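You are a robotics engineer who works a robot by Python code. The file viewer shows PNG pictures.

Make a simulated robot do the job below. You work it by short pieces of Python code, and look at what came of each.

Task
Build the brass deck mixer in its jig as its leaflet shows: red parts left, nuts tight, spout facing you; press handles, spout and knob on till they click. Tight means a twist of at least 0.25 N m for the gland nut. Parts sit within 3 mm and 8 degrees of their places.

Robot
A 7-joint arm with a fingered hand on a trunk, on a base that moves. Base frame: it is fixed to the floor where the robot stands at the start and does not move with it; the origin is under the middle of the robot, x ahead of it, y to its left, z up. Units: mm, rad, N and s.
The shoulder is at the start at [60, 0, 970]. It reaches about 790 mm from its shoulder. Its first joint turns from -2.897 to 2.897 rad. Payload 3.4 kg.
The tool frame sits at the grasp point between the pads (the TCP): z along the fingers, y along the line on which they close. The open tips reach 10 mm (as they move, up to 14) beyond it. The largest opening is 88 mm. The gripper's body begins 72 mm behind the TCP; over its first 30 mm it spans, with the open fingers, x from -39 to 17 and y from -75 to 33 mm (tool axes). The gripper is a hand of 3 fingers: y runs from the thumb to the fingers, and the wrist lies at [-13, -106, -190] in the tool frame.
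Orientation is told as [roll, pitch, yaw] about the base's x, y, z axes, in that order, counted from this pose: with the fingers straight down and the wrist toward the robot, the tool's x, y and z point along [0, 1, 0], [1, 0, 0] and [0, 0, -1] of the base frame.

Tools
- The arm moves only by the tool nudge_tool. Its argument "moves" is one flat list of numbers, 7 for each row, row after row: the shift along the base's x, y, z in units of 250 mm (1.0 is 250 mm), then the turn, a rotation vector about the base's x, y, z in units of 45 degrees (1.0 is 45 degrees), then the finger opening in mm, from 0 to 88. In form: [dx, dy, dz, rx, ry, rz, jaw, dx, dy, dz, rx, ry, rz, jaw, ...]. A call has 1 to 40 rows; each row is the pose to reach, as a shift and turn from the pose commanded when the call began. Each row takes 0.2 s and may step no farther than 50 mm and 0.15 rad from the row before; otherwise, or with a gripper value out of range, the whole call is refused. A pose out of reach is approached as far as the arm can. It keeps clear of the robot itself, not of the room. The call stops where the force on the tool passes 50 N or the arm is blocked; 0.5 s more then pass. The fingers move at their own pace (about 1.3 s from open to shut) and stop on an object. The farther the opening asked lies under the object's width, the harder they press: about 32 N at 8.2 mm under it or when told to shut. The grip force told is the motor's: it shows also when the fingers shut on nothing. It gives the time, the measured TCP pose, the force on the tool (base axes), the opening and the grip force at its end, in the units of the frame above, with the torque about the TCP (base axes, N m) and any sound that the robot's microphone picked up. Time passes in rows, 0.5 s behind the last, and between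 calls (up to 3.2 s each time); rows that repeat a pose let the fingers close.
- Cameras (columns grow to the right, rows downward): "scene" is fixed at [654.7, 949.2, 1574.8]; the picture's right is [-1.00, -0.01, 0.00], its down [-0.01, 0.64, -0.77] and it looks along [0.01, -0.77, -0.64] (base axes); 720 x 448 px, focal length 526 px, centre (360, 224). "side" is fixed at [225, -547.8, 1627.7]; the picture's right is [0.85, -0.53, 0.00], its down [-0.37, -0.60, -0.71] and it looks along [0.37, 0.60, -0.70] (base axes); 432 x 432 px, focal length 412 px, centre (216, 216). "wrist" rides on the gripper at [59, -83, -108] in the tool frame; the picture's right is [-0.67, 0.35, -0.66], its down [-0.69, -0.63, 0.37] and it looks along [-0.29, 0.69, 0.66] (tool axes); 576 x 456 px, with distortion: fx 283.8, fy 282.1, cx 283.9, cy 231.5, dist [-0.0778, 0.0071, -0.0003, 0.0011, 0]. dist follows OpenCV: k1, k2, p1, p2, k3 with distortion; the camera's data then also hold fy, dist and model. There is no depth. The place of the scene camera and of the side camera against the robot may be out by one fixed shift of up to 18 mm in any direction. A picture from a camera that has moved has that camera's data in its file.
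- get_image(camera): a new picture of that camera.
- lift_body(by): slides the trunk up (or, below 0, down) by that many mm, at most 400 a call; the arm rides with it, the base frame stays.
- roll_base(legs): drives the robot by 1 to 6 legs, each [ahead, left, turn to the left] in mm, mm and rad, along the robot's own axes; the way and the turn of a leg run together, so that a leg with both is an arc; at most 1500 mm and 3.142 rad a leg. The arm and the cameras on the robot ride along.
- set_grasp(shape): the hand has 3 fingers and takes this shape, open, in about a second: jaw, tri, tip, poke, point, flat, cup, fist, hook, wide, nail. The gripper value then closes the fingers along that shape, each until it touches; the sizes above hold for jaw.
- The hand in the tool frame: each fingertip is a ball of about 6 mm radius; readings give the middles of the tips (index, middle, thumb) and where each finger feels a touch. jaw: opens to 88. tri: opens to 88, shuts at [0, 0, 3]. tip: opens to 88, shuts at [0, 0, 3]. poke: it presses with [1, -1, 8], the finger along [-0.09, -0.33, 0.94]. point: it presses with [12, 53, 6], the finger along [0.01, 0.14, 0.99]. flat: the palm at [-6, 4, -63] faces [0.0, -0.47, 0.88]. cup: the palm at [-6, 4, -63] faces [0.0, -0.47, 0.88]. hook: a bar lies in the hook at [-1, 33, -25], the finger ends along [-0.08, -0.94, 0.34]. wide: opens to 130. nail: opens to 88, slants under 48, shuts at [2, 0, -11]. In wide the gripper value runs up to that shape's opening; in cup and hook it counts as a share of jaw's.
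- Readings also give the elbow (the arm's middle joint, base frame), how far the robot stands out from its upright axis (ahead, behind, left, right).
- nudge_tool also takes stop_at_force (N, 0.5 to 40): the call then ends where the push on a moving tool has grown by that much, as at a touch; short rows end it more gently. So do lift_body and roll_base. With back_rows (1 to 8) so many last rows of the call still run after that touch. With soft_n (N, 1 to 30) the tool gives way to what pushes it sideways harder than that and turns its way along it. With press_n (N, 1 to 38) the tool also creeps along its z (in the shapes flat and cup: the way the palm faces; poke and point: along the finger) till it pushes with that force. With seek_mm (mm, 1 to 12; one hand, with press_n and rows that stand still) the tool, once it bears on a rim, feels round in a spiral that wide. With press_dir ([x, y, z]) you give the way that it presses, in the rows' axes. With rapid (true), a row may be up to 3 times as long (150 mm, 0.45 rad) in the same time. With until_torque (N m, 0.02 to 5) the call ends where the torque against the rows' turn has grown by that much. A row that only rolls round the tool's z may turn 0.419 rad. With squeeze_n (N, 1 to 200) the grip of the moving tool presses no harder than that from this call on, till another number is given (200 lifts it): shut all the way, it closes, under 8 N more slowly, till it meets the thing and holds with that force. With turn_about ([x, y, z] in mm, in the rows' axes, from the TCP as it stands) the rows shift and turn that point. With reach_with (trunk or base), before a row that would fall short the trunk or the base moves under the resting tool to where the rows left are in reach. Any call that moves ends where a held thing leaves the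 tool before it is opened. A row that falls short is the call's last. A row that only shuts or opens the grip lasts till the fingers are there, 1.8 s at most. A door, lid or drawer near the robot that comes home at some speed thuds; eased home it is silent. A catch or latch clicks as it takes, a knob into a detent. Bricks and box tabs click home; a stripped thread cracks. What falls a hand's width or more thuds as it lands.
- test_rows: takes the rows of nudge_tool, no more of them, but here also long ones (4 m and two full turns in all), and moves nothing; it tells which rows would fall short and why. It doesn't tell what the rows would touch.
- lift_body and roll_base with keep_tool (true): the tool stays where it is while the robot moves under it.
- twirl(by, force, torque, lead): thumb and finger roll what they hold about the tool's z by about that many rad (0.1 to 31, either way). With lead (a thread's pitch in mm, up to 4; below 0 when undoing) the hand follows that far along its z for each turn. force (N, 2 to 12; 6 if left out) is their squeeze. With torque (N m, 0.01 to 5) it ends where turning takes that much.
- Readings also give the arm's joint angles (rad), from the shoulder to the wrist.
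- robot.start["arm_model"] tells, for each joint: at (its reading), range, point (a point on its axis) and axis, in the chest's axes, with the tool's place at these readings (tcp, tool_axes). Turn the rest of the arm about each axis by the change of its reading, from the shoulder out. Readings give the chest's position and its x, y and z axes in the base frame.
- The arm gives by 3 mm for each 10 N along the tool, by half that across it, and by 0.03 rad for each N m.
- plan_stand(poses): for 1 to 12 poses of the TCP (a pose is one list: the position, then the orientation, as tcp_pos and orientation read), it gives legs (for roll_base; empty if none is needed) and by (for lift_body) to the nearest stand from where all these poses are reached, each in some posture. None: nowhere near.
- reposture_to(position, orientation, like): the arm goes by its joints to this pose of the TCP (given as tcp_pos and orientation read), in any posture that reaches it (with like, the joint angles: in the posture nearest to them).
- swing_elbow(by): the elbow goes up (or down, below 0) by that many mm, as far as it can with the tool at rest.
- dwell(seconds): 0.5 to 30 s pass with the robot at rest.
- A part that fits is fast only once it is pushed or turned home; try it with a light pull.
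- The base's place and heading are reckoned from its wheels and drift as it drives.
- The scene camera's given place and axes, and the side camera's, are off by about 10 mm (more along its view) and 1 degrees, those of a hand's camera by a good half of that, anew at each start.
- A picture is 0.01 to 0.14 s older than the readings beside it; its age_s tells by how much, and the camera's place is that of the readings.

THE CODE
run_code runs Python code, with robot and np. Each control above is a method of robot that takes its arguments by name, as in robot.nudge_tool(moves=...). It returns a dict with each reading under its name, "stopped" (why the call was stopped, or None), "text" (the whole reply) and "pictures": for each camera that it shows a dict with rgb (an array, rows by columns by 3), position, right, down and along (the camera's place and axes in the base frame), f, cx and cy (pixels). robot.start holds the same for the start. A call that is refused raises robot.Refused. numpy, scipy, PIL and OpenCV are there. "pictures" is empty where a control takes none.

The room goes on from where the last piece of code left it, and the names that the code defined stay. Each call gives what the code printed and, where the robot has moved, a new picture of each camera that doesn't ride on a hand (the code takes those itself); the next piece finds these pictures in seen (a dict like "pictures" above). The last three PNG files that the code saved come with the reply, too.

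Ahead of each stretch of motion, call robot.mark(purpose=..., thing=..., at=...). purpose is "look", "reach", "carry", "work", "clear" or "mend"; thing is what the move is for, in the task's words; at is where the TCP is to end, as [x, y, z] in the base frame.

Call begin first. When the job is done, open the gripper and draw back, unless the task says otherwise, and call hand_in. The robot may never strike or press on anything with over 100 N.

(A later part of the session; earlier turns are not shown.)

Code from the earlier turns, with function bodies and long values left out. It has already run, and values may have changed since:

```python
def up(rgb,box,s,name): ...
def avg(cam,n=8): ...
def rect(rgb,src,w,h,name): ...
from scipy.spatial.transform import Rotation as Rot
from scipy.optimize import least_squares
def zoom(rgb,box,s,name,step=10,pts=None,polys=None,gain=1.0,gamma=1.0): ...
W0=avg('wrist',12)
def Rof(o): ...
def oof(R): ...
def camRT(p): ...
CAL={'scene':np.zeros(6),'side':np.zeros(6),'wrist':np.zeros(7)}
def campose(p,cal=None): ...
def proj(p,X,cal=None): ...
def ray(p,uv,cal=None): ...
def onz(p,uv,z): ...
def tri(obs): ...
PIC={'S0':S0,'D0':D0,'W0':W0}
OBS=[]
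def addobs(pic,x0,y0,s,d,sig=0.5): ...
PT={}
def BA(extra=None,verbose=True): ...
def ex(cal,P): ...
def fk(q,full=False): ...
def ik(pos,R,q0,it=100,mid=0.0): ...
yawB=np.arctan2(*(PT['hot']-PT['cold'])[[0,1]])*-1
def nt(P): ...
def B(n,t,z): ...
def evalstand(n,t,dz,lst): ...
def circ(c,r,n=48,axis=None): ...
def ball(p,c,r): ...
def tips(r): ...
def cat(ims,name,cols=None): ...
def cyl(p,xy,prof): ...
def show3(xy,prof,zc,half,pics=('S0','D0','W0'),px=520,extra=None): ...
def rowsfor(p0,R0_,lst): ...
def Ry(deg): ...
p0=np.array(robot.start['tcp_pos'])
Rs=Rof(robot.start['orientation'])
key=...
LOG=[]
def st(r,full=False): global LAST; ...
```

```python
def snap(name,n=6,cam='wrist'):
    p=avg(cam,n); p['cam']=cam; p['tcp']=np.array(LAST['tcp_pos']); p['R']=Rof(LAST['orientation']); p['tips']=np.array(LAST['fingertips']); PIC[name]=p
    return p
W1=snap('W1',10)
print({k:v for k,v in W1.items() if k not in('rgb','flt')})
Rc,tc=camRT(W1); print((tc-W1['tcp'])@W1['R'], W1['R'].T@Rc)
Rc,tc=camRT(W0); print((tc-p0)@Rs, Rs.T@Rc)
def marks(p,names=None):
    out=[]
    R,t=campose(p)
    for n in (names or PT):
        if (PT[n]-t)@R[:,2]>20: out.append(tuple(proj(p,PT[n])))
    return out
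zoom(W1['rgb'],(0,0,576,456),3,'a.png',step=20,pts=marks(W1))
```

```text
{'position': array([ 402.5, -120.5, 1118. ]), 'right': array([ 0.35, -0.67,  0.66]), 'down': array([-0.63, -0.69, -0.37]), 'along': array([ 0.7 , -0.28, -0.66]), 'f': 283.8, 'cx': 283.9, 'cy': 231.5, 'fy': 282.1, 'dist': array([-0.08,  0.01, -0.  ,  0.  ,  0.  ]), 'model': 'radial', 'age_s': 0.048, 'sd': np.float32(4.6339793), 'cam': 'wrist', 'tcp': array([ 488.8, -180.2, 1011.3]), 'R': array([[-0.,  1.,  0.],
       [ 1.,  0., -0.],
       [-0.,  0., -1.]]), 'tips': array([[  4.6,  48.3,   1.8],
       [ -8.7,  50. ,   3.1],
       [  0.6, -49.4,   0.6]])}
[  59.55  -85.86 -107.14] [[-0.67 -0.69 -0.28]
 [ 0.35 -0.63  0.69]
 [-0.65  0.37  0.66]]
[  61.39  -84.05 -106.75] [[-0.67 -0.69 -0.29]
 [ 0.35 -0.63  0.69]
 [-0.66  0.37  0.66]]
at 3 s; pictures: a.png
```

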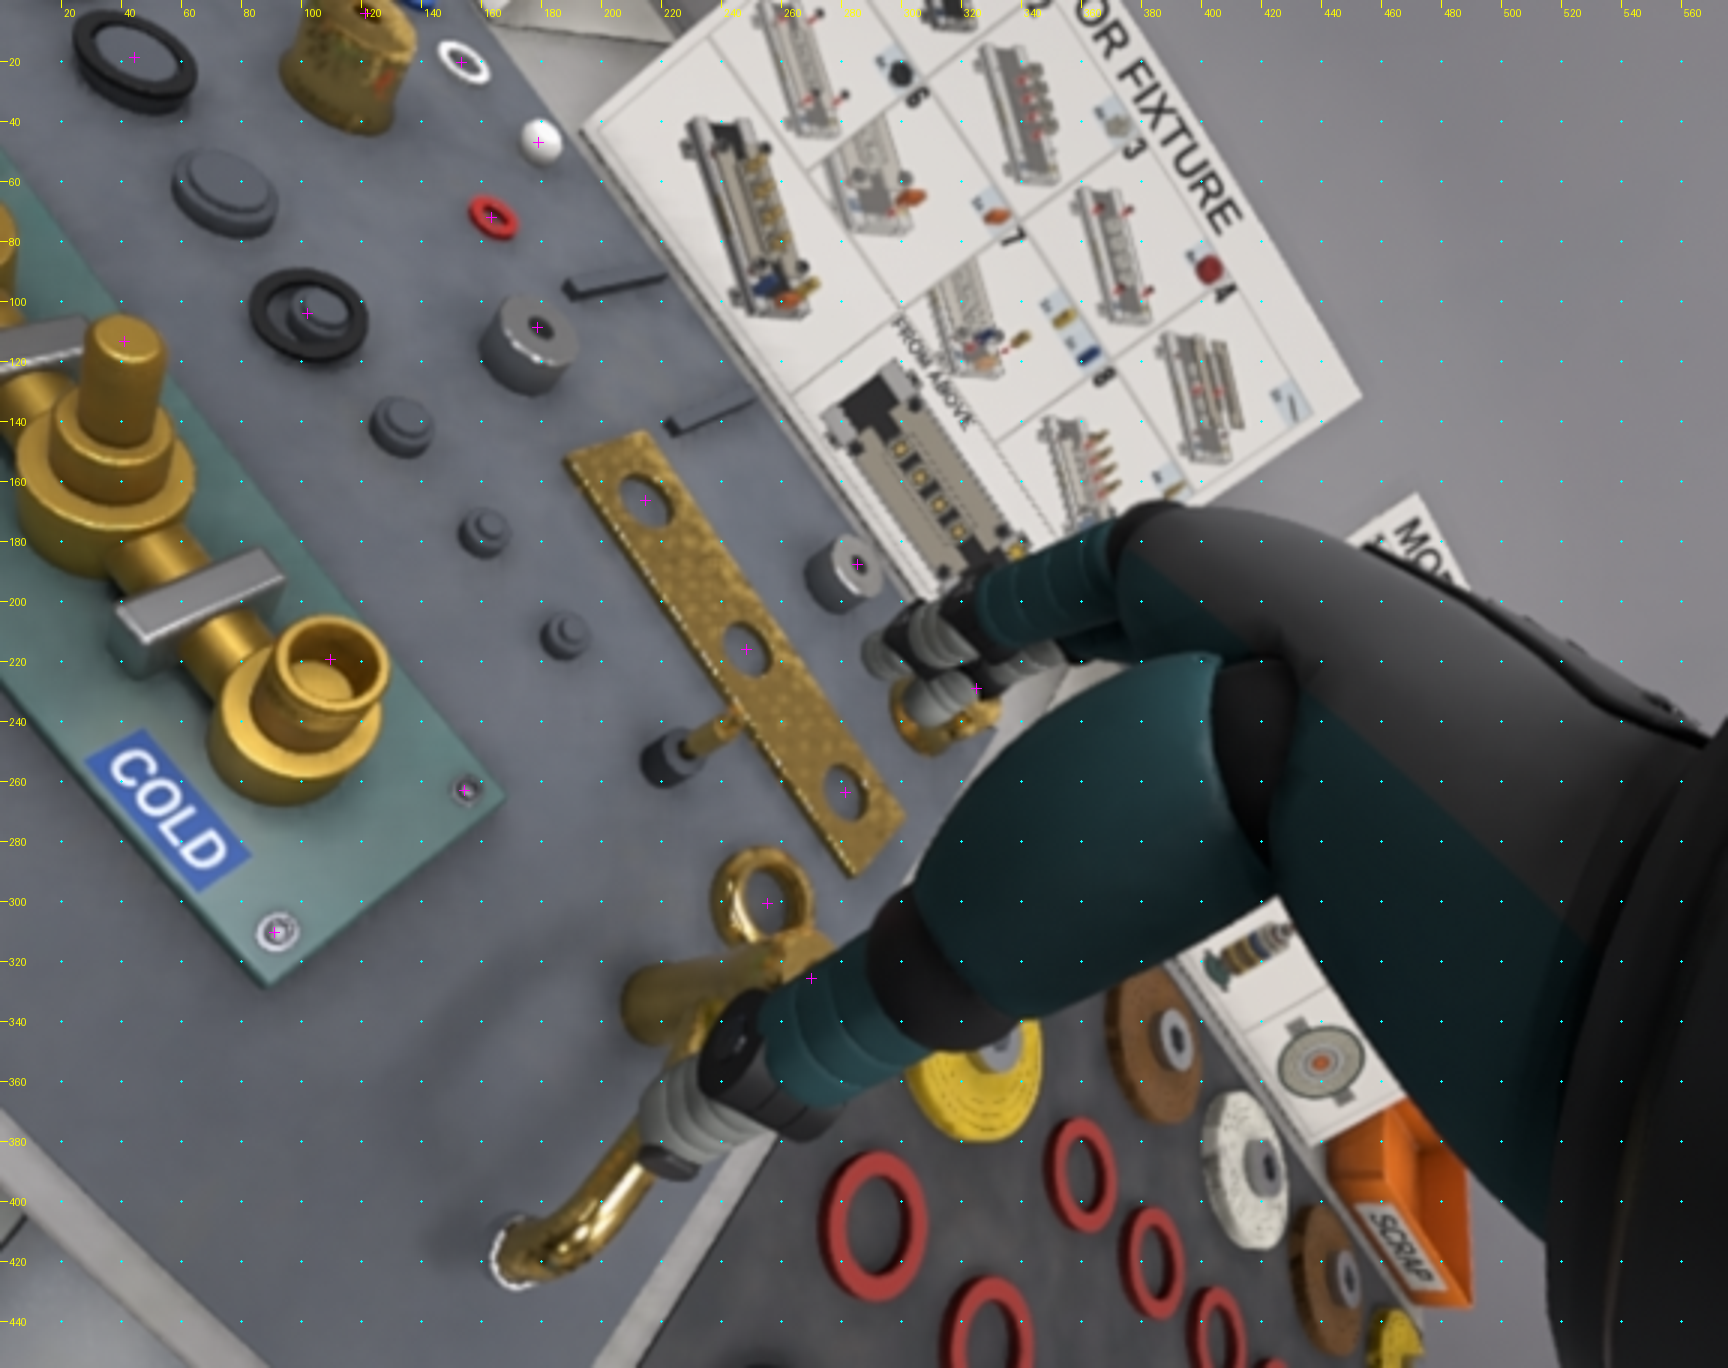

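```python
RHE=np.array([[-0.67,0.35,-0.66],[-0.69,-0.63,0.37],[-0.29,0.69,0.66]]).T
RHE=Rot.from_matrix([Rs.T@camRT(W0)[0],W1['R'].T@camRT(W1)[0]]).mean().as_matrix(); THE=np.array([59.,-83,-108])
W0['tcp']=p0;W0['R']=Rs;W0['tips']=np.array(robot.start['fingertips'])
def toolprior(p):
    Rc,tc=camRT(p); Rt=Rc@RHE.T; tt=tc-Rt@THE
    return Rot.from_matrix([Rt,p['R']]).mean().as_matrix(),(tt+p['tcp'])/2
def prep(p):
    p['R0'],p['t0']=toolprior(p); p['dx']=np.zeros(6)
for p in (W0,W1): prep(p)
def toolpose(p,dx=None):
    dx=p['dx'] if dx is None else dx
    return Rot.from_rotvec(dx[3:]).as_matrix()@p['R0'],p['t0']+dx[:3]
def campose(p,cal=None):
    cal=cal or CAL
    c=cal[p['cam']]
    if p['cam']=='wrist':
        Rt,tt=toolpose(p,cal.get(p.get('name')))
        R=Rt@RHE; t=tt+Rt@THE
    else: R,t=camRT(p)
    return R@Rot.from_rotvec(c[3:6]).as_matrix(), t+R@c[:3]
W0['name']='W0';W1['name']='W1'
def snap(name,n=6,cam='wrist'):
    p=avg(cam,n); p['cam']=cam; p['name']=name; p['tcp']=np.array(LAST['tcp_pos']); p['R']=Rof(LAST['orientation']); p['tips']=np.array(LAST['fingertips']); p['cmd']=(CMD[0].copy(),CMD[1].copy()); PIC[name]=p
    if cam=='wrist': prep(p)
    return p
addobs('W1',0,0,3,dict(scb=(466,790),scf=(277,931),cold=(332,661),mid=(125,339),nutB=(541,328),nutA=(859,565),red=(493,217),knob=(541,143),white=(464,62),seal2=(136,58),ph1=(646,501),ph2=(747,649),ph3=(846,792),seal3=(309,314)),0.45)
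TOOLOBS=[]
def BA(extra=None,verbose=True):
    from collections import Counter
    cnt=Counter(o[1] for o in OBS); names=sorted(n for n in cnt if cnt[n]>=2)
    for n in names:
        if n not in PT: PT[n]=tri([(PIC[o[0]],o[2]) for o in OBS if o[1]==n])
    idx={n:i for i,n in enumerate(names)}
    wp=sorted({o[0] for o in OBS if PIC[o[0]]['cam']=='wrist'})
    x0=np.concatenate([CAL['scene'],CAL['side'],CAL['wrist'][:6]]+[PIC[w]['dx'] for w in wp]+[PT[n] for n in names])
    k=18+6*len(wp)
    grp={}
    for o in OBS:
        if o[1] in idx: grp.setdefault(o[0],[]).append(o)
    grp={g:([idx[o[1]] for o in oo],np.array([o[2] for o in oo]),np.array([o[3] for o in oo])[:,None]) for g,oo in grp.items()}
    def un(x):
        cal={'scene':x[:6],'side':x[6:12],'wrist':x[12:18]}
        for i,w in enumerate(wp): cal[w]=x[18+6*i:24+6*i]
        return cal,x[k:].reshape(-1,3)
    def res(x):
        cal,P=un(x); r=[]
        for g,(ii,uv,sg) in grp.items(): r.append(((proj(PIC[g],P[ii],cal)-uv)/sg).ravel())
        for c in('scene','side'): r.append(cal[c]/np.array([12,12,18,.012,.012,.012]))
        r.append(cal['wrist']/np.array([4,4,5,.007,.007,.007]))
        for w in wp: r.append(cal[w]/(np.array([3,3,.8,.002,.002,.005]) if w=='W0' else np.array([.7,.7,.7,.002,.002,.002])))
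        for X,uv,sg in TOOLOBS:
            Rt,tt=toolpose(W1,cal['W1']); r.append((proj(W1,tt+Rt@X,cal)-uv)/sg)
        if extra: r.append(extra(cal,{n:P[i] for n,i in idx.items()}))
        return np.concatenate(r)
    s=least_squares(res,x0,x_scale='jac',loss='soft_l1',f_scale=2.0)
    cal,P=un(s.x)
    for c in('scene','side','wrist'): CAL[c]=cal[c]
    for w in wp: PIC[w]['dx']=cal[w]
    for n,i in idx.items(): PT[n]=P[i]
    if verbose:
        print('cost',round(s.cost,1),len(s.fun))
        for c in CAL: print(c,np.round(CAL[c][:3],1),np.round(np.degrees(CAL[c][3:6]),2))
        print('cam in tool',THE+RHE@CAL['wrist'][:3])
        for w in wp: print(w,PIC[w]['dx'][:3],np.degrees(PIC[w]['dx'][3:]))
        for o in OBS:
            if o[1] in idx:
                e=proj(PIC[o[0]],PT[o[1]])-o[2]
                if np.abs(e).max()>2.2*o[3]: print('  resid',o[0],o[1],e)
    return s
s=BA(ex)
for n in ('hot','mid','cold','seal1','seal2','seal3','red','white'): print(n,nt(PT[n]))
CMD=list(toolpose(W1))[::-1]; CMD[1]=Rof([0,0,0.003]); JAW=88
def plan(wps,vmax=42,acc=14,rad=35,wmax=0.13,jaw=None,vend=None):
    # wps: list of (pos,R or None); rounded polyline from the commanded pose
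    P=[CMD[0]]+[np.asarray(w[0],float) for w in wps]; Rs_=[CMD[1]]
    for w in wps: Rs_.append(w[1] if len(w)>1 and w[1] is not None else Rs_[-1])
    pts=[P[0]];us=[0.]
    for i in range(1,len(P)):
        if i<len(P)-1:
            a=P[i]-P[i-1];b=P[i+1]-P[i];la=np.linalg.norm(a)+1e-9;lb=np.linalg.norm(b)+1e-9
            rr=wps[i-1][2] if len(wps[i-1])>2 else rad
            da=min(rr,la*(0.5 if i>1 else 0.9));db=min(rr,lb*(0.5 if i<len(P)-2 else 0.9))
            A=P[i]-a/la*da;C=P[i]+b/lb*db;uA=i-da/la;uC=i+db/lb
            p_,u_=pts[-1],us[-1]
            for f in np.linspace(0,1,30)[1:]: pts.append(p_+(A-p_)*f);us.append(u_+(uA-u_)*f)
            for f in np.linspace(0,1,20)[1:]: pts.append((1-f)**2*A+2*f*(1-f)*P[i]+f*f*C);us.append((1-f)**2*uA+2*f*(1-f)*i+f*f*uC)
        else:
            p_,u_=pts[-1],us[-1]
            for f in np.linspace(0,1,60)[1:]: pts.append(p_+(P[i]-p_)*f);us.append(u_+(i-u_)*f)
    pts=np.array(pts);us=np.array(us)
    from scipy.spatial.transform import Slerp
    sl=Slerp(np.arange(len(P)),Rot.from_matrix(Rs_)); RR=sl(np.clip(us,0,len(P)-1))
    ds=np.maximum(np.linalg.norm(np.diff(pts,axis=0),axis=1),(RR[1:]*RR[:-1].inv()).magnitude()*vmax/wmax)+1e-9
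    s=np.concatenate([[0],np.cumsum(ds)]);L=s[-1]
    sg=np.linspace(0,L,600);v=np.minimum(vmax,np.sqrt(2*acc*np.minimum(sg,L-sg))+1.5)
    tt=np.concatenate([[0],np.cumsum(np.diff(sg)/((v[1:]+v[:-1])/2))]);N=max(1,int(np.ceil(tt[-1])))
    sk=np.interp(np.arange(1,N+1)*tt[-1]/N,tt,sg)
    out=[]
    for x in sk:
        u=np.clip(np.interp(x,s,us),0,len(P)-1)
        j=JAW if jaw is None else (jaw(u) if callable(jaw) else jaw)
        out.append((np.array([np.interp(x,s,pts[:,k]) for k in range(3)]),sl(u).as_matrix(),j))
    return out
def run(rows,quiet=False,**kw):
    global JAW
    r=robot.nudge_tool(moves=rowsfor(CMD[0],CMD[1],rows),**kw)
    JAW=rows[-1][2]
    if r['stopped'] or 'press_n' in kw or 'soft_n' in kw: CMD[0]=np.array(r['tcp_pos']); 
    else: CMD[0]=np.array(rows[-1][0],float); CMD[1]=rows[-1][1]
    st(r); print('   cmd nt',nt(CMD[0]),'err',np.array(r['tcp_pos'])-CMD[0],'rows',len(rows),'q',r['joint angles'],'chest z',r['chest position'][2])
    return r
def go(wps,jaw=None,vmax=42,acc=14,rad=35,**kw): return run(plan(wps,vmax=vmax,acc=acc,rad=rad,jaw=jaw),**kw)
tgt=PT['seal1']+[0,0,50]
robot.mark(purpose='reach',thing='black seal',at=[float(x) for x in PT['seal1']+[0,0,3]])
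r=go([(B(630,300,965),Ry(0),80),(tgt+[0,0,25],Ry(0)),(tgt,)],jaw=60)
W2=snap('W2')
zoom(W2['rgb'],(0,0,576,456),3,'a.png',step=20,pts=marks(W2))
```

```text
cost 13.2 207
scene [ 0.7 -3.4 -8.2] [-0.18 -0.67 -0.31]
side [ 2.7 10.5  6.3] [-0.16  0.1   0.53]
wrist [-0.1 -0.6 -0.6] [-0.11  0.83 -0.32]
cam in tool [  59.62  -83.04 -108.57]
W0 [0.67 0.76 0.14] [-0.06 -0.05 -0.11]
W1 [-0.03 -0.02 -0.1 ] [0.01 0.04 0.01]
hot [524.47 185.15 884.37]
mid [524.11  94.99 905.25]
cold [524.1    5.39 884.27]
seal1 [644.98 344.22 816.42]
seal2 [644.68 279.62 816.02]
seal3 [639.58 151.59 812.54]
red [771.53 188.51 808.31]
white [830.54 290.52 808.21]
t=7.0 pos=[694.4 225.9 867.8] nt=[643.9 344.4] ori=[-0.1  0.1 -0. ] F=[0.1, 0.6, 0.0] T=[-0.02, 0.03, 0.01] gap=61.1 ff=0.0 tips [[5.2, 36.5, 3.7], [-9.0, 36.2, 3.4], [0.1, -37.6, 3.1]] | joints allow a turn about the tool's z of: [1.571, -2.443] | stopped: None
   cmd nt [644.98 344.22 866.42] err [-1.04  0.4   1.38] rows 15 q [0.414, 0.396, 1.028, 1.763, -1.025, 0.873, 1.253] chest z 910.3
at 7 s; pictures: scene, side, a.png
```

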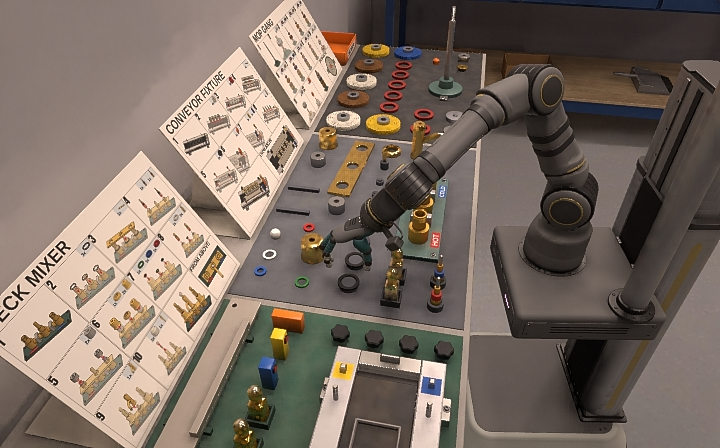

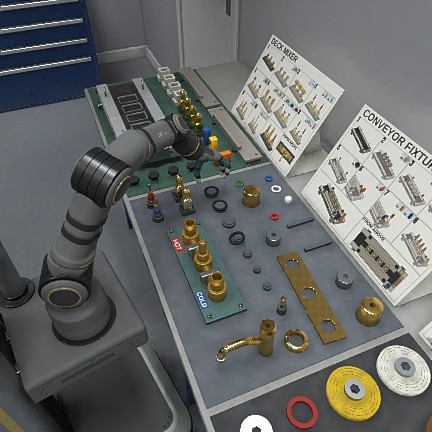

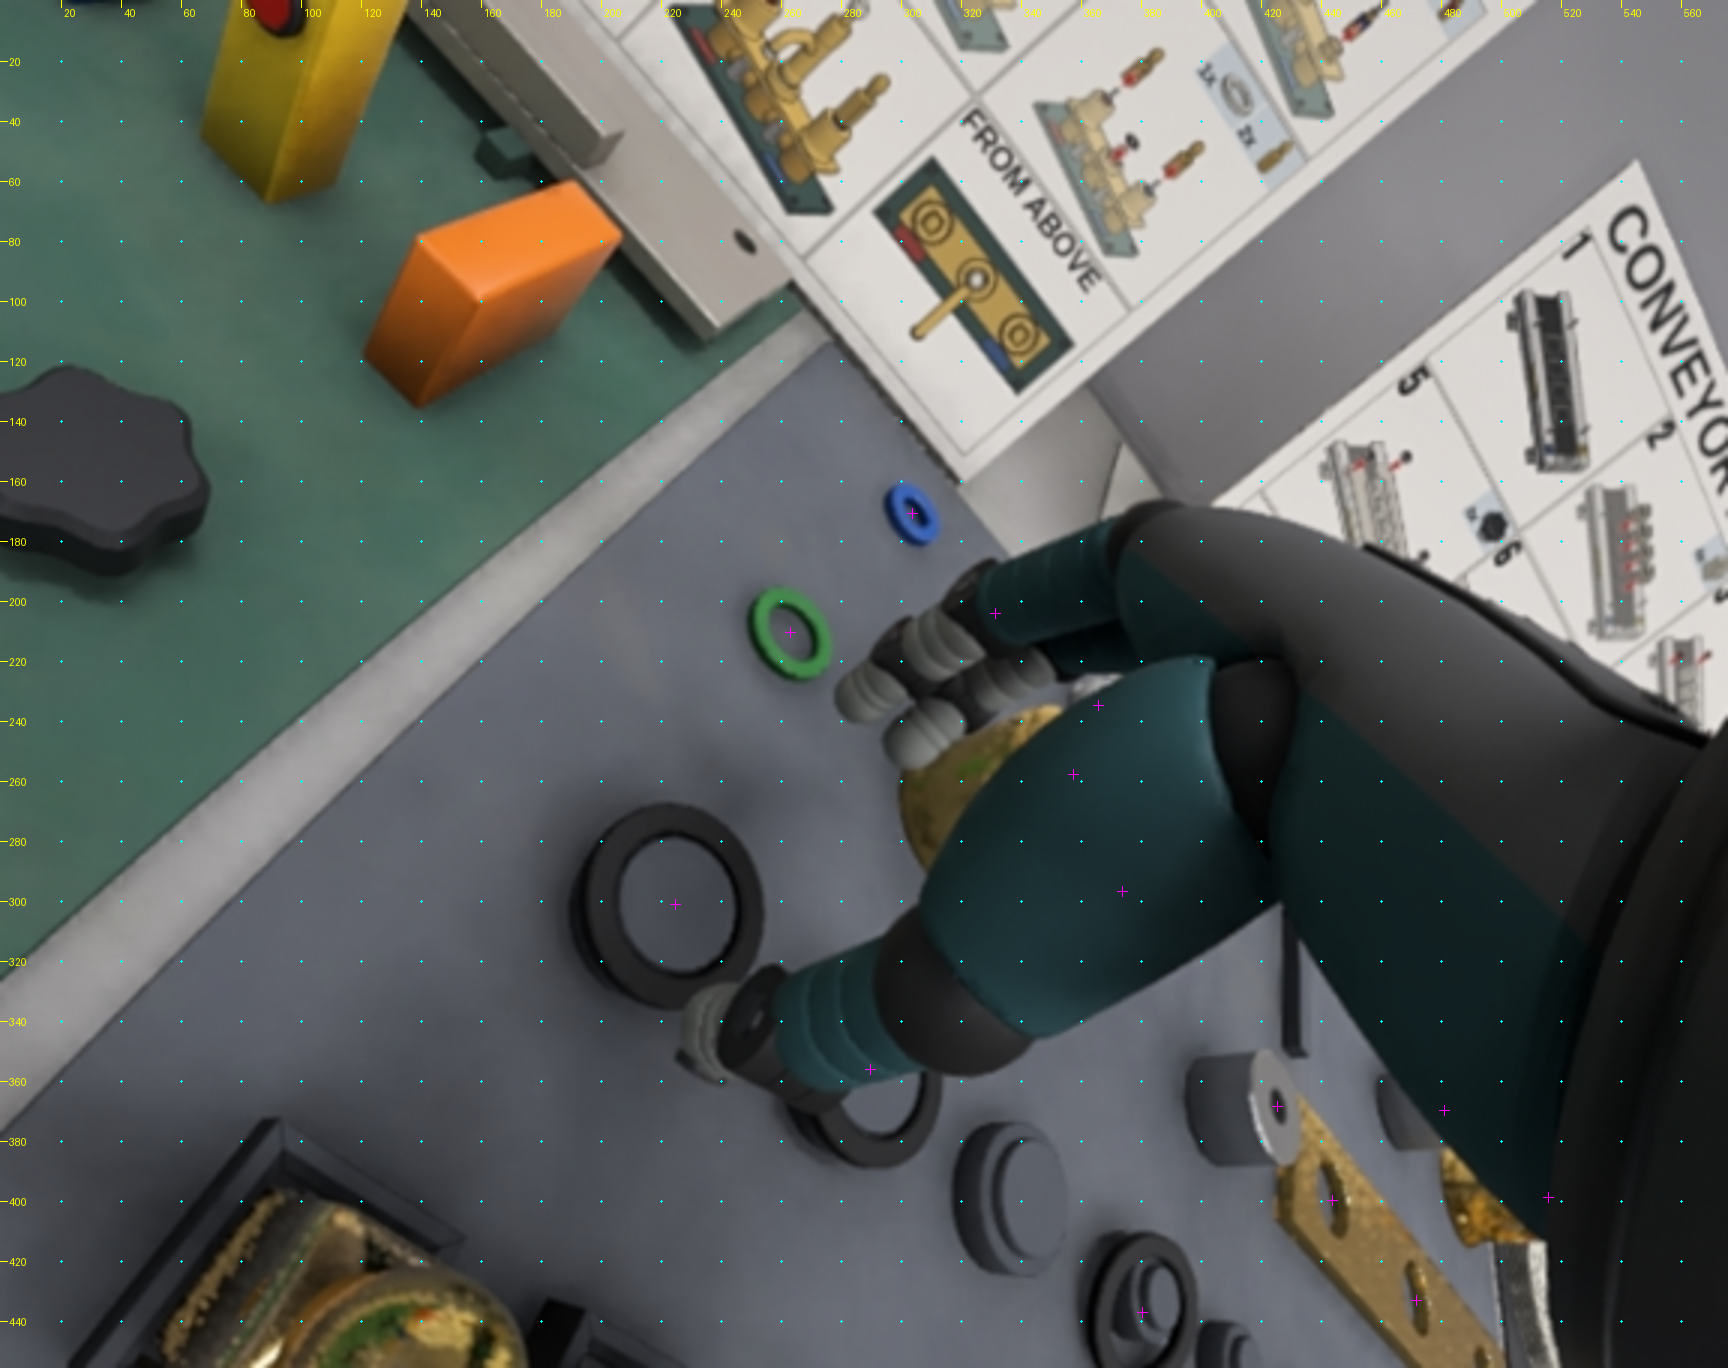

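```python
from scipy.ndimage import map_coordinates, gaussian_filter
def edgefit(p,model,x0,search=3.0,iters=3,sig=0.6,minmag=4,prior=None):
    # model(x)-> list of (N,3) polylines (with optional polarity); fits x to the strongest colour edges along the normals
    img=np.stack([gaussian_filter(p['flt'][...,c],sig) for c in range(3)],-1); x=np.array(x0,float)
    for it in range(iters):
        curves=model(x); E=[]
        for k,C in enumerate(curves):
            uv=proj(p,C); tg=np.gradient(uv,axis=0); nr=np.stack([tg[:,1],-tg[:,0]],1); nr/=np.linalg.norm(nr,axis=1)[:,None]+1e-9
            d=np.arange(-search,search+0.01,0.125)
            S=uv[:,None,:]+nr[:,None,:]*d[None,:,None]
            v=np.stack([map_coordinates(img[...,c],[S[...,1],S[...,0]],order=3,mode='nearest') for c in range(3)],-1)
            g=np.linalg.norm(np.gradient(v,0.125,axis=1),axis=-1)
            j=np.argmax(g*np.exp(-0.5*(d/(search*1.0))**2),1); j=np.array([max(range(max(0,a-4),min(len(d),a+5)),key=lambda b:g[i,b]) for i,a in enumerate(j)])
            ok=(j>0)&(j<len(d)-1)&(g[np.arange(len(j)),j]>minmag)&(uv[:,0]>2)&(uv[:,1]>2)&(uv[:,0]<img.shape[1]-3)&(uv[:,1]<img.shape[0]-3)
            E.append((ok,S[np.arange(len(j)),j],nr))
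        def res(x):
            r=[((proj(p,C)-e[1])*e[2]).sum(1)[e[0]] for C,e in zip(model(x),E)]
            if prior is not None: r.append((x-np.array(x0))/np.array(prior)*0.3)
            return np.concatenate(r)
        s=least_squares(res,x,loss='cauchy',f_scale=0.4); x=s.x; search=max(1.5,search*0.7)
    return x,np.median(np.abs(s.fun)),len(s.fun)
def arc(c,r,a0=0,a1=360,n=40):
    a=np.radians(np.linspace(a0,a1,n)); return np.asarray(c)+r*np.stack([np.cos(a),np.sin(a),0*a],1)
def azi(p,c):
    d=campose(p)[1]-np.asarray(c); return np.degrees(np.arctan2(d[1],d[0]))
def view(p,c,half,polys=[],s=None,name=None,gamma=0.7,pts=None,step=10,px=800):
    uv=proj(p,c); d=(np.asarray(c)-campose(p)[1])@campose(p)[0][:,2]; h=int(half*p['f']/d)+1; s=s or max(1,int(px/(2*h)))
    return zoom(p['rgb'],(int(uv[0])-h,int(uv[1])-h,int(uv[0])+h,int(uv[1])+h),s,name,polys=[(proj(p,P[0]),P[1]) if isinstance(P,tuple) else proj(p,P) for P in polys],gamma=gamma,pts=pts,step=step)
def tipballs(p):
    R,t=toolpose(p); return [circ(t+R@x,6,axis=t+R@x-campose(p)[1]) for x in p['tips']]
c=PT['seal1']; a=azi(W2,c)
m=lambda x:[arc([x[0],x[1],817.5],x[2],a+90,a+270),arc([x[0],x[1],817.5],x[3],a-80,a+80),arc([x[0],x[1],817.5],x[3],a+100,a+260),arc([x[0],x[1],817.5-x[4]],x[2],a-80,a+80)]
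x,e,n=edgefit(W2,m,[c[0],c[1],21.5,15,4]); print(x,e,n,nt([x[0],x[1],0]))
i1=view(W2,c+[0,0,25],55,m(x)+tipballs(W2),px=1100,name='a.png',gamma=0.55)
zoom(W2['rgb'],(215,0,450,140),6,'b.png',step=0)
S=snap('S2',3,'scene'); zoom(S['rgb'],(310,190,460,320),8,'c.png',step=0,gamma=0.7,pts=[tuple(proj(S,campose(W2)[1]))],polys=[proj(S,b) for b in tipballs(W2)])
```

```text
[695.88 225.03  22.34  14.24   2.03] 0.12157734699336889 156 [645.49 343.84   0.  ]
at 7 s; pictures: a.png, b.png, c.png
```

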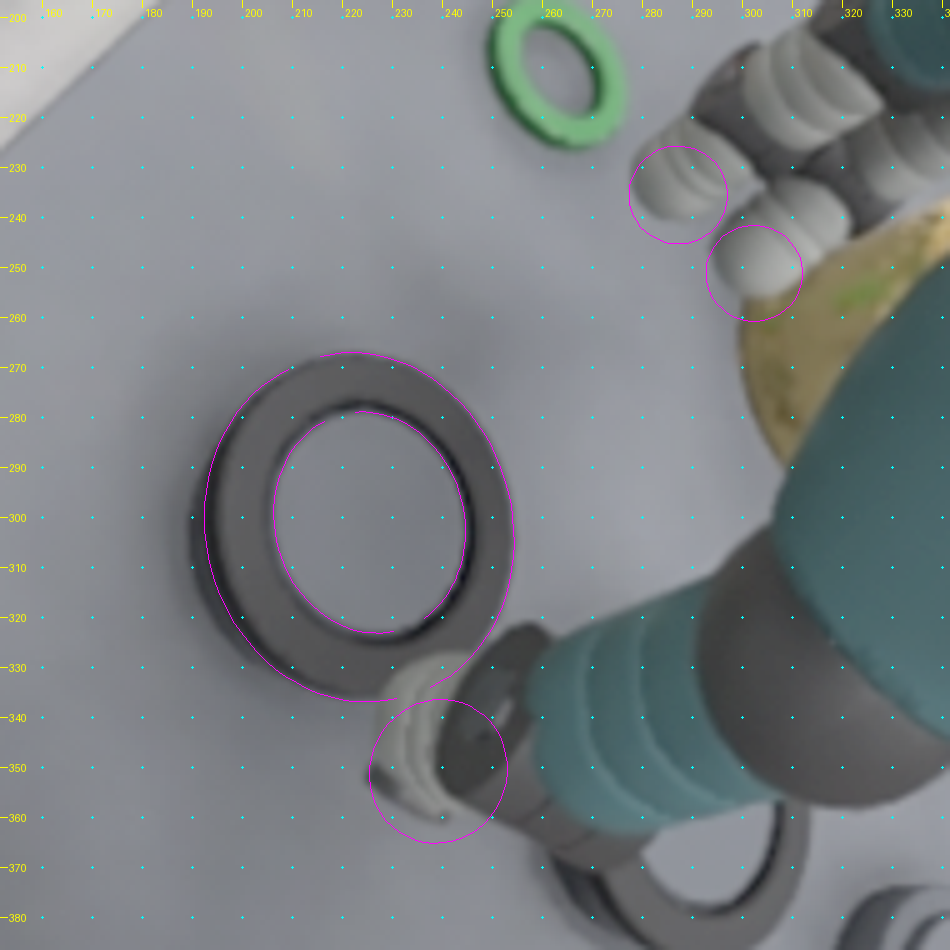

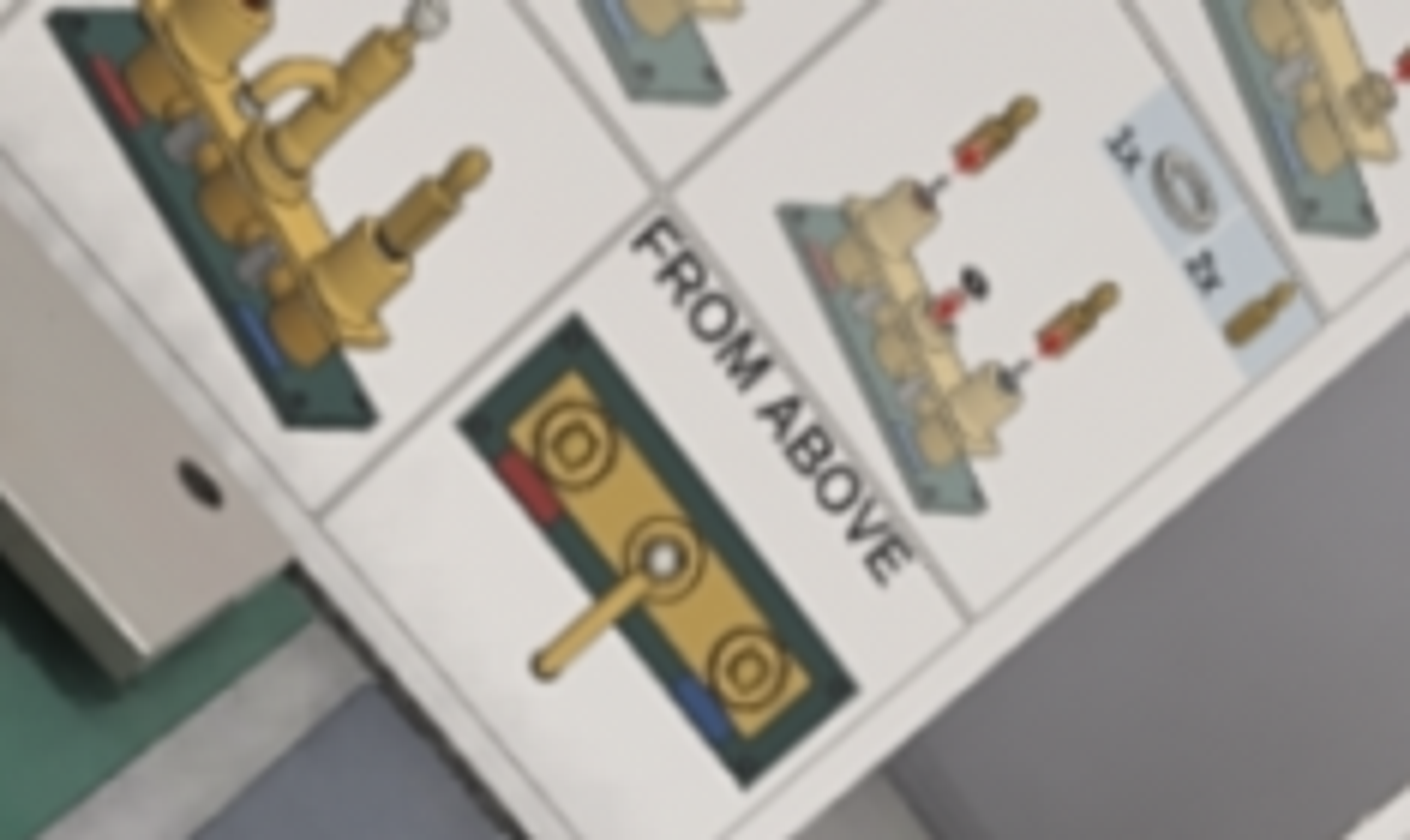

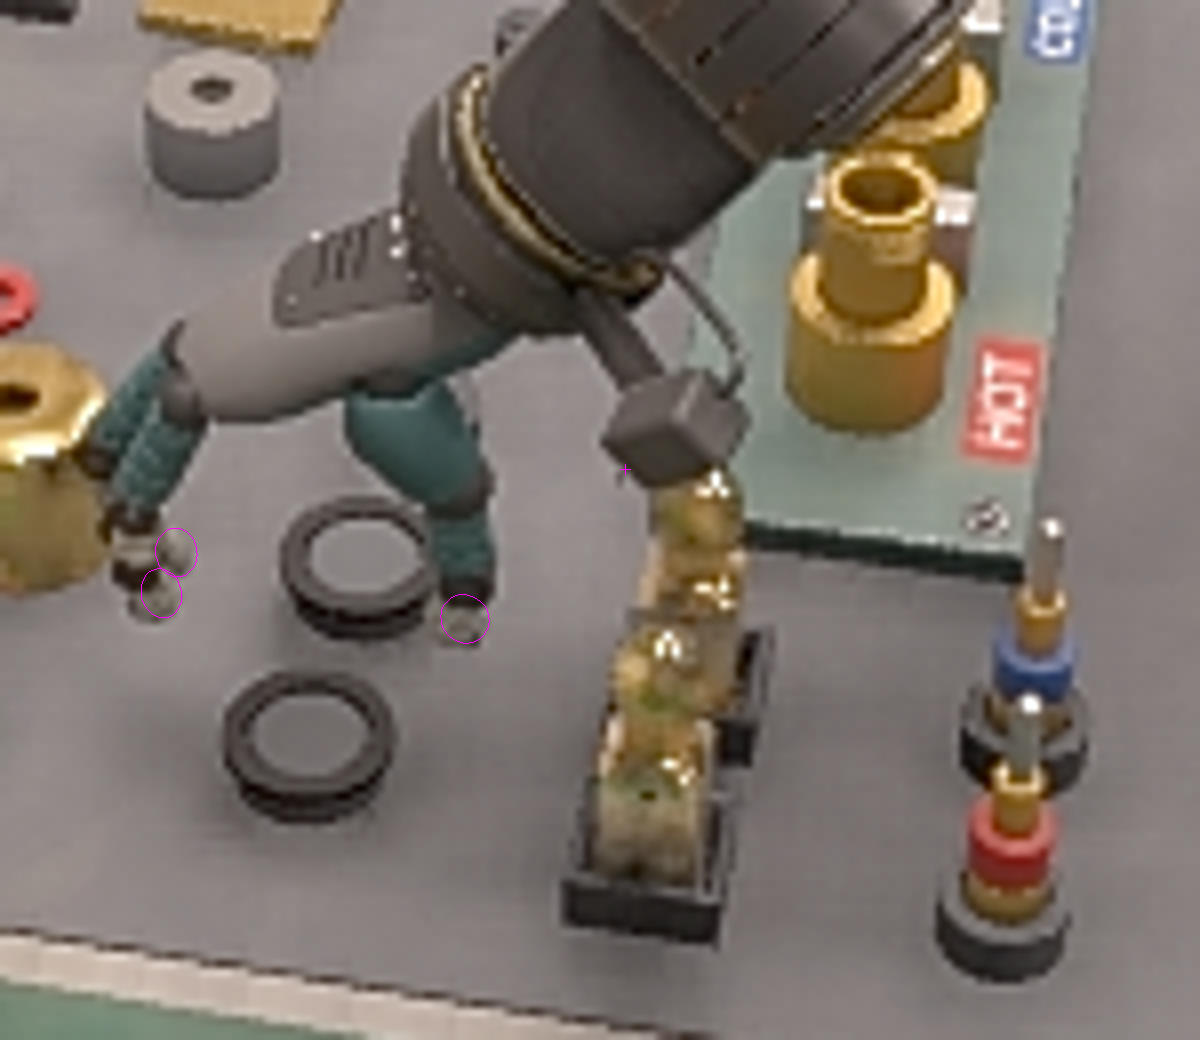

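```python
addobs('W2',0,0,3,dict(blue=(913,514),green=(790,634),nutB=(1279,1107),ph1=(1335,1199),ph2=(1418,1298),seal3=(1143,1311)),0.5)
OBS.append(('W2','seal1',proj(W2,[x[0],x[1],817.5]),0.4))
TOOLOBS[:]=[(np.array([5.2,36.5,3.7]),np.array([286.2,232.3]),1.2),(np.array([-9,36.2,3.4]),np.array([303.2,247.3]),1.2),(np.array([0.1,-37.6,3.1]),np.array([239,345.5]),2.0),
 (np.array([4.6,48.3,1.8]),np.array([295.5,219.5]),1.5),(np.array([-8.7,50,3.1]),np.array([310,233]),1.5)]
s=BA(ex)
for n in ('hot','mid','cold','seal1','seal2','seal3','red','white','green'): print(n,nt(PT[n]))
print('tool',nt(toolpose(W2)[1]))
c=PT['seal1']
view(W2,c+[0,0,25],55,tipballs(W2),px=700,name='a.png',gamma=0.55)
ims=show3(PT['seal2'],[(22,PT['seal2'][2]+1),(15.5,PT['seal2'][2]+1),(22,PT['seal2'][2]-3),(19,805)],812,32,pics=('S0','D0','W1'))
ims+=show3(PT['seal2']+(PT['seal2']-PT['seal1']),[(14,816),(14,812),(19,812),(19,805)],812,32,pics=('S0','W2','W1'))
cat(ims,'b.png',3)
```

```text
cost 16.0 237
scene [-0.2 -3.2 -5.4] [-0.16 -0.56 -0.32]
side [ 2.6 12.4  6.2] [-0.17  0.1   0.62]
wrist [ 0.   1.4 -0.4] [-0.19  0.78 -0.26]
cam in tool [  58.13  -84.16 -107.8 ]
W0 [0.82 0.87 0.16] [-0.08 -0.06 -0.09]
W1 [-0.01 -0.07 -0.15] [-0.02  0.04  0.02]
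W2 [-0.03  0.04  0.04] [ 0.04 -0.01 -0.02]
hot [523.64 183.35 883.39]
mid [523.19  93.21 904.26]
cold [523.05   3.61 883.31]
seal1 [644.51 342.09 815.66]
seal2 [643.78 277.66 814.96]
seal3 [638.58 149.76 811.29]
red [770.46 186.42 807.09]
white [829.51 288.31 806.98]
green [738.89 352.42 805.9 ]
tool [643.34 344.27 867.58]
at 7 s; pictures: a.png, b.png
```

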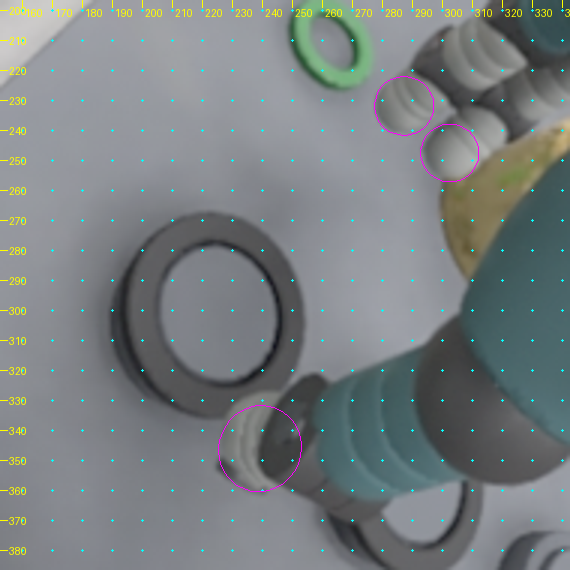

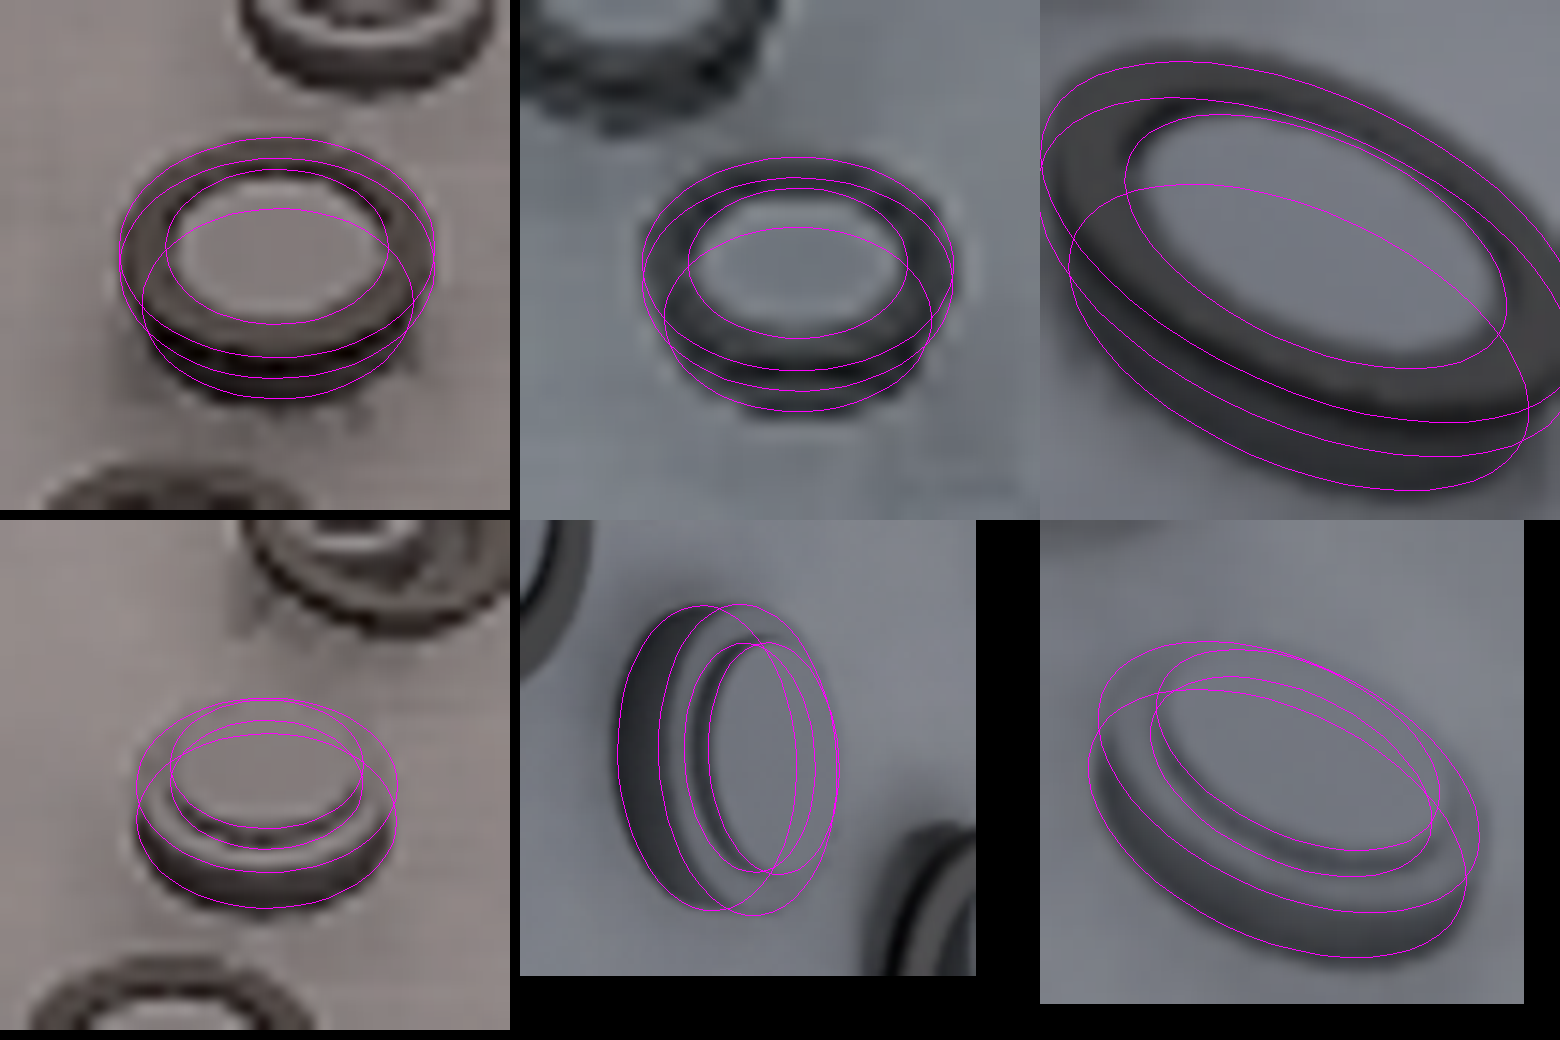

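```python
def rel(p,X): return p['cmd'][0]+(np.asarray(X,float)-toolpose(p)[1])
def hold(j,n=1,**kw): return run([(CMD[0].copy(),CMD[1],j)]*n,**kw)
def mark(purpose,thing,at): robot.mark(purpose=purpose,thing=thing,at=[round(float(v),1) for v in at])
g=rel(W2,B(645.0,343.1,817.8))
r=go([(g+[0,0,22],None,10),(g,)],vmax=25,acc=10)
W3=snap('W3',4)
c=PT['seal1']
sealm=lambda c,zt:[circ([c[0],c[1],zt],22),circ([c[0],c[1],zt],15.5),circ([c[0],c[1],zt-4],22)]
i1=view(W3,c,45,sealm(c,816)+tipballs(W3),px=800,gamma=0.55)
S=snap('S3',3,'scene'); i2=view(S,c,50,tipballs(W3),px=800)
cat([i1,i2],'a.png')
```

```text
t=8.5 pos=[698.3 221.9 815.8] nt=[648.4 341.2] ori=[-0.1  0.1 -0. ] F=[-0.7, 0.3, 0.6] T=[0.02, -0.01, -0.03] gap=61.1 ff=0.0 tips [[5.2, 36.5, 3.7], [-9.0, 36.2, 3.4], [0.1, -37.6, 3.1]] | joints allow a turn about the tool's z of: [1.745, -2.618] | stopped: None
   cmd nt [646.63 343.05 816.64] err [ 1.44 -2.16 -0.84] rows 4 q [0.351, 0.483, 0.946, 1.827, -1.19, 0.803, 1.41] chest z 909.8
at 8 s; pictures: scene, side, a.png
```

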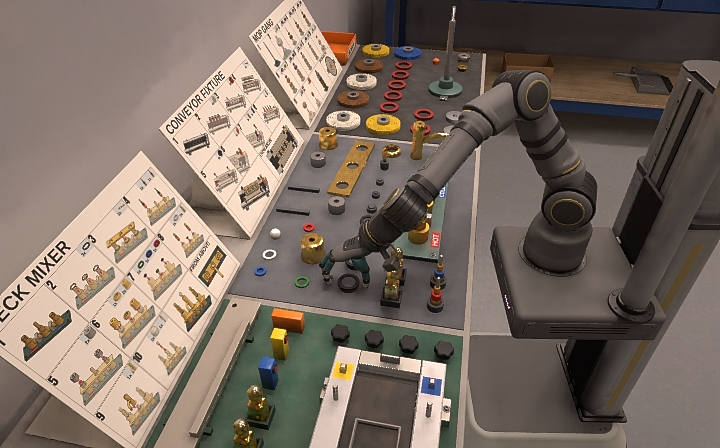

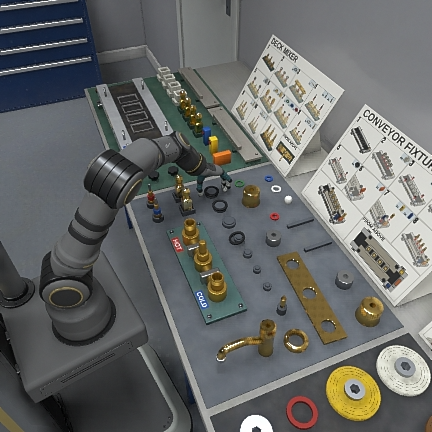

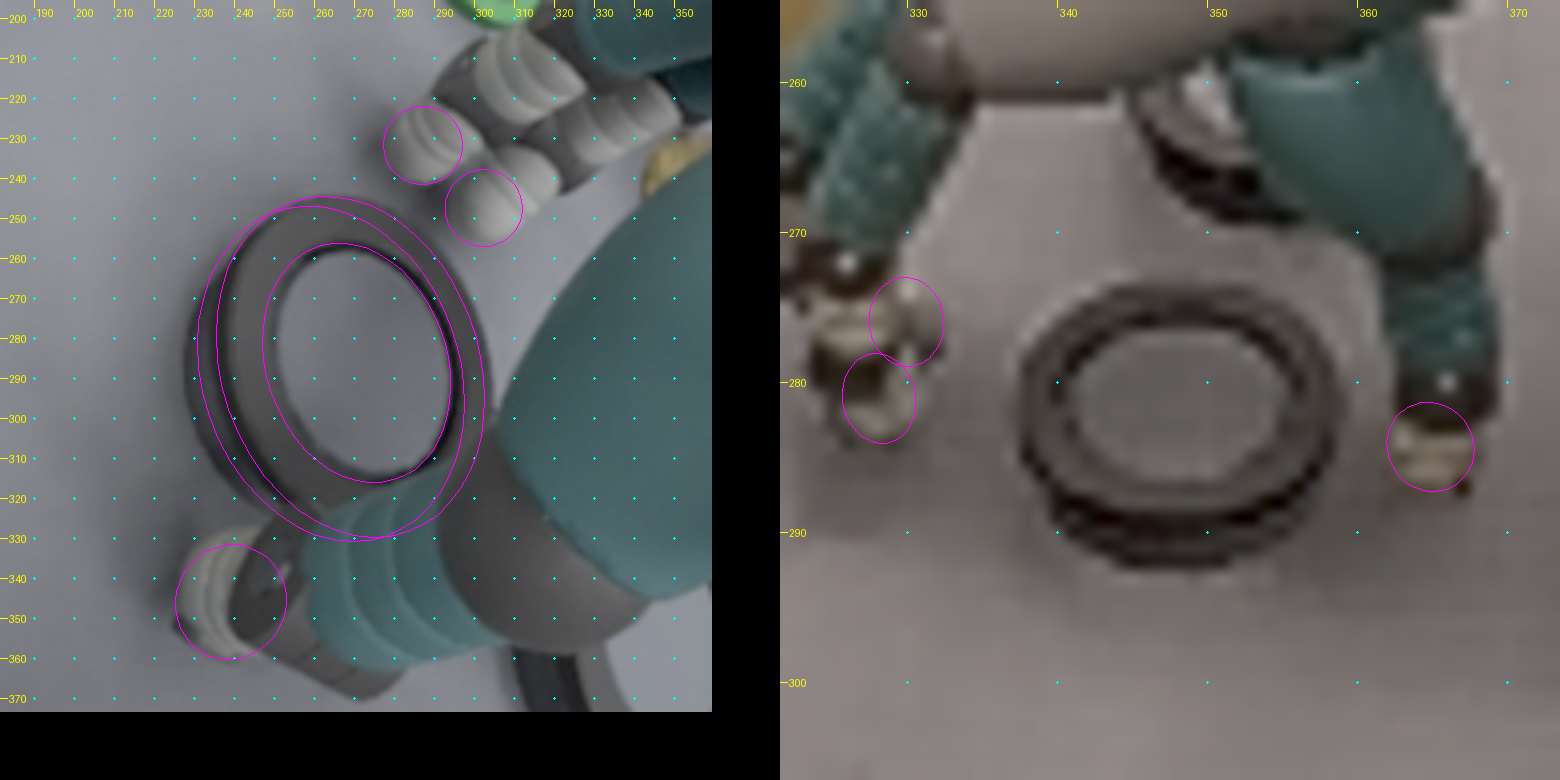

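```python
def intool(p,X): R,t=toolpose(p); return (np.asarray(X)-t)@R
def fitseal(p,c,zt,ro=22.3,ri=14.24,freez=True,ranges=None):
    a=azi(p,c)
    m=lambda x:[arc([x[0],x[1],x[2]],ro,a+95,a+265),arc([x[0],x[1],x[2]],ri,a-80,a+80),arc([x[0],x[1],x[2]],ri,a+100,a+260)]
    return edgefit(p,m,[c[0],c[1],zt],prior=[5,5,5 if freez else 0.01]),m
for p in (W2,W3):
    (x,e,n),m=fitseal(p,PT['seal1'],816); print(nt(x),e,n,'in tool',intool(p,x),'cmd',nt(p['cmd'][0]),'est',nt(toolpose(p)[1]),'tcp',nt(p['tcp']))
r=hold(0,2,squeeze_n=8)
W4=snap('W4',4)
(x,e,n),m=fitseal(W4,PT['seal1'],816); print(nt(x),e,n,'in tool',intool(W4,x))
i1=view(W4,c,45,m(x)+tipballs(W4),px=800,gamma=0.55)
S=snap('S3',3,'scene'); i2=view(S,c,50,tipballs(W4),px=800)
cat([i1,i2],'a.png')
```

```text
[643.96 342.51 816.86] 0.1183708423133295 120 in tool [-1.73  0.67 50.71] cmd [644.98 344.22 866.42] est [643.34 344.27 867.58] tcp [643.89 344.43 867.8 ]
[644.89 341.48 816.5 ] 0.14268606262771 113 in tool [-0.33 -3.05 -0.38] cmd [646.63 343.05 816.64] est [647.94 341.8  816.12] tcp [648.43 341.18 815.8 ]
t=10.4 pos=[698.4 221.7 815.3] nt=[648.6 341. ] ori=[-0.1  0.2 -0. ] F=[1.0, 0.7, -0.4] T=[0.05, 0.01, -0.05] gap=37.4 ff=7.1 tips [[4.8, 20.0, 3.0], [-8.8, 21.4, 3.1], [0.4, -28.9, 1.9]] | mean force: [-0.06, 0.08, -0.1] ; touch: [[5.3, 18.8, 0.4], [-8.2, 17.8, 0.3], [-1.8, -25.1, 2.1]] ; joints allow a turn about the tool's z of: [1.745, -2.618] | stopped: None
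   cmd nt [646.63 343.05 816.64] err [ 1.54 -2.36 -1.34] rows 2 q [0.351, 0.483, 0.946, 1.827, -1.192, 0.801, 1.41] chest z 909.8
[646.19 340.5  814.93] 0.13690985807756303 89 in tool [-1.13 -1.85  0.66]
at 10 s; pictures: scene, side, a.png
```

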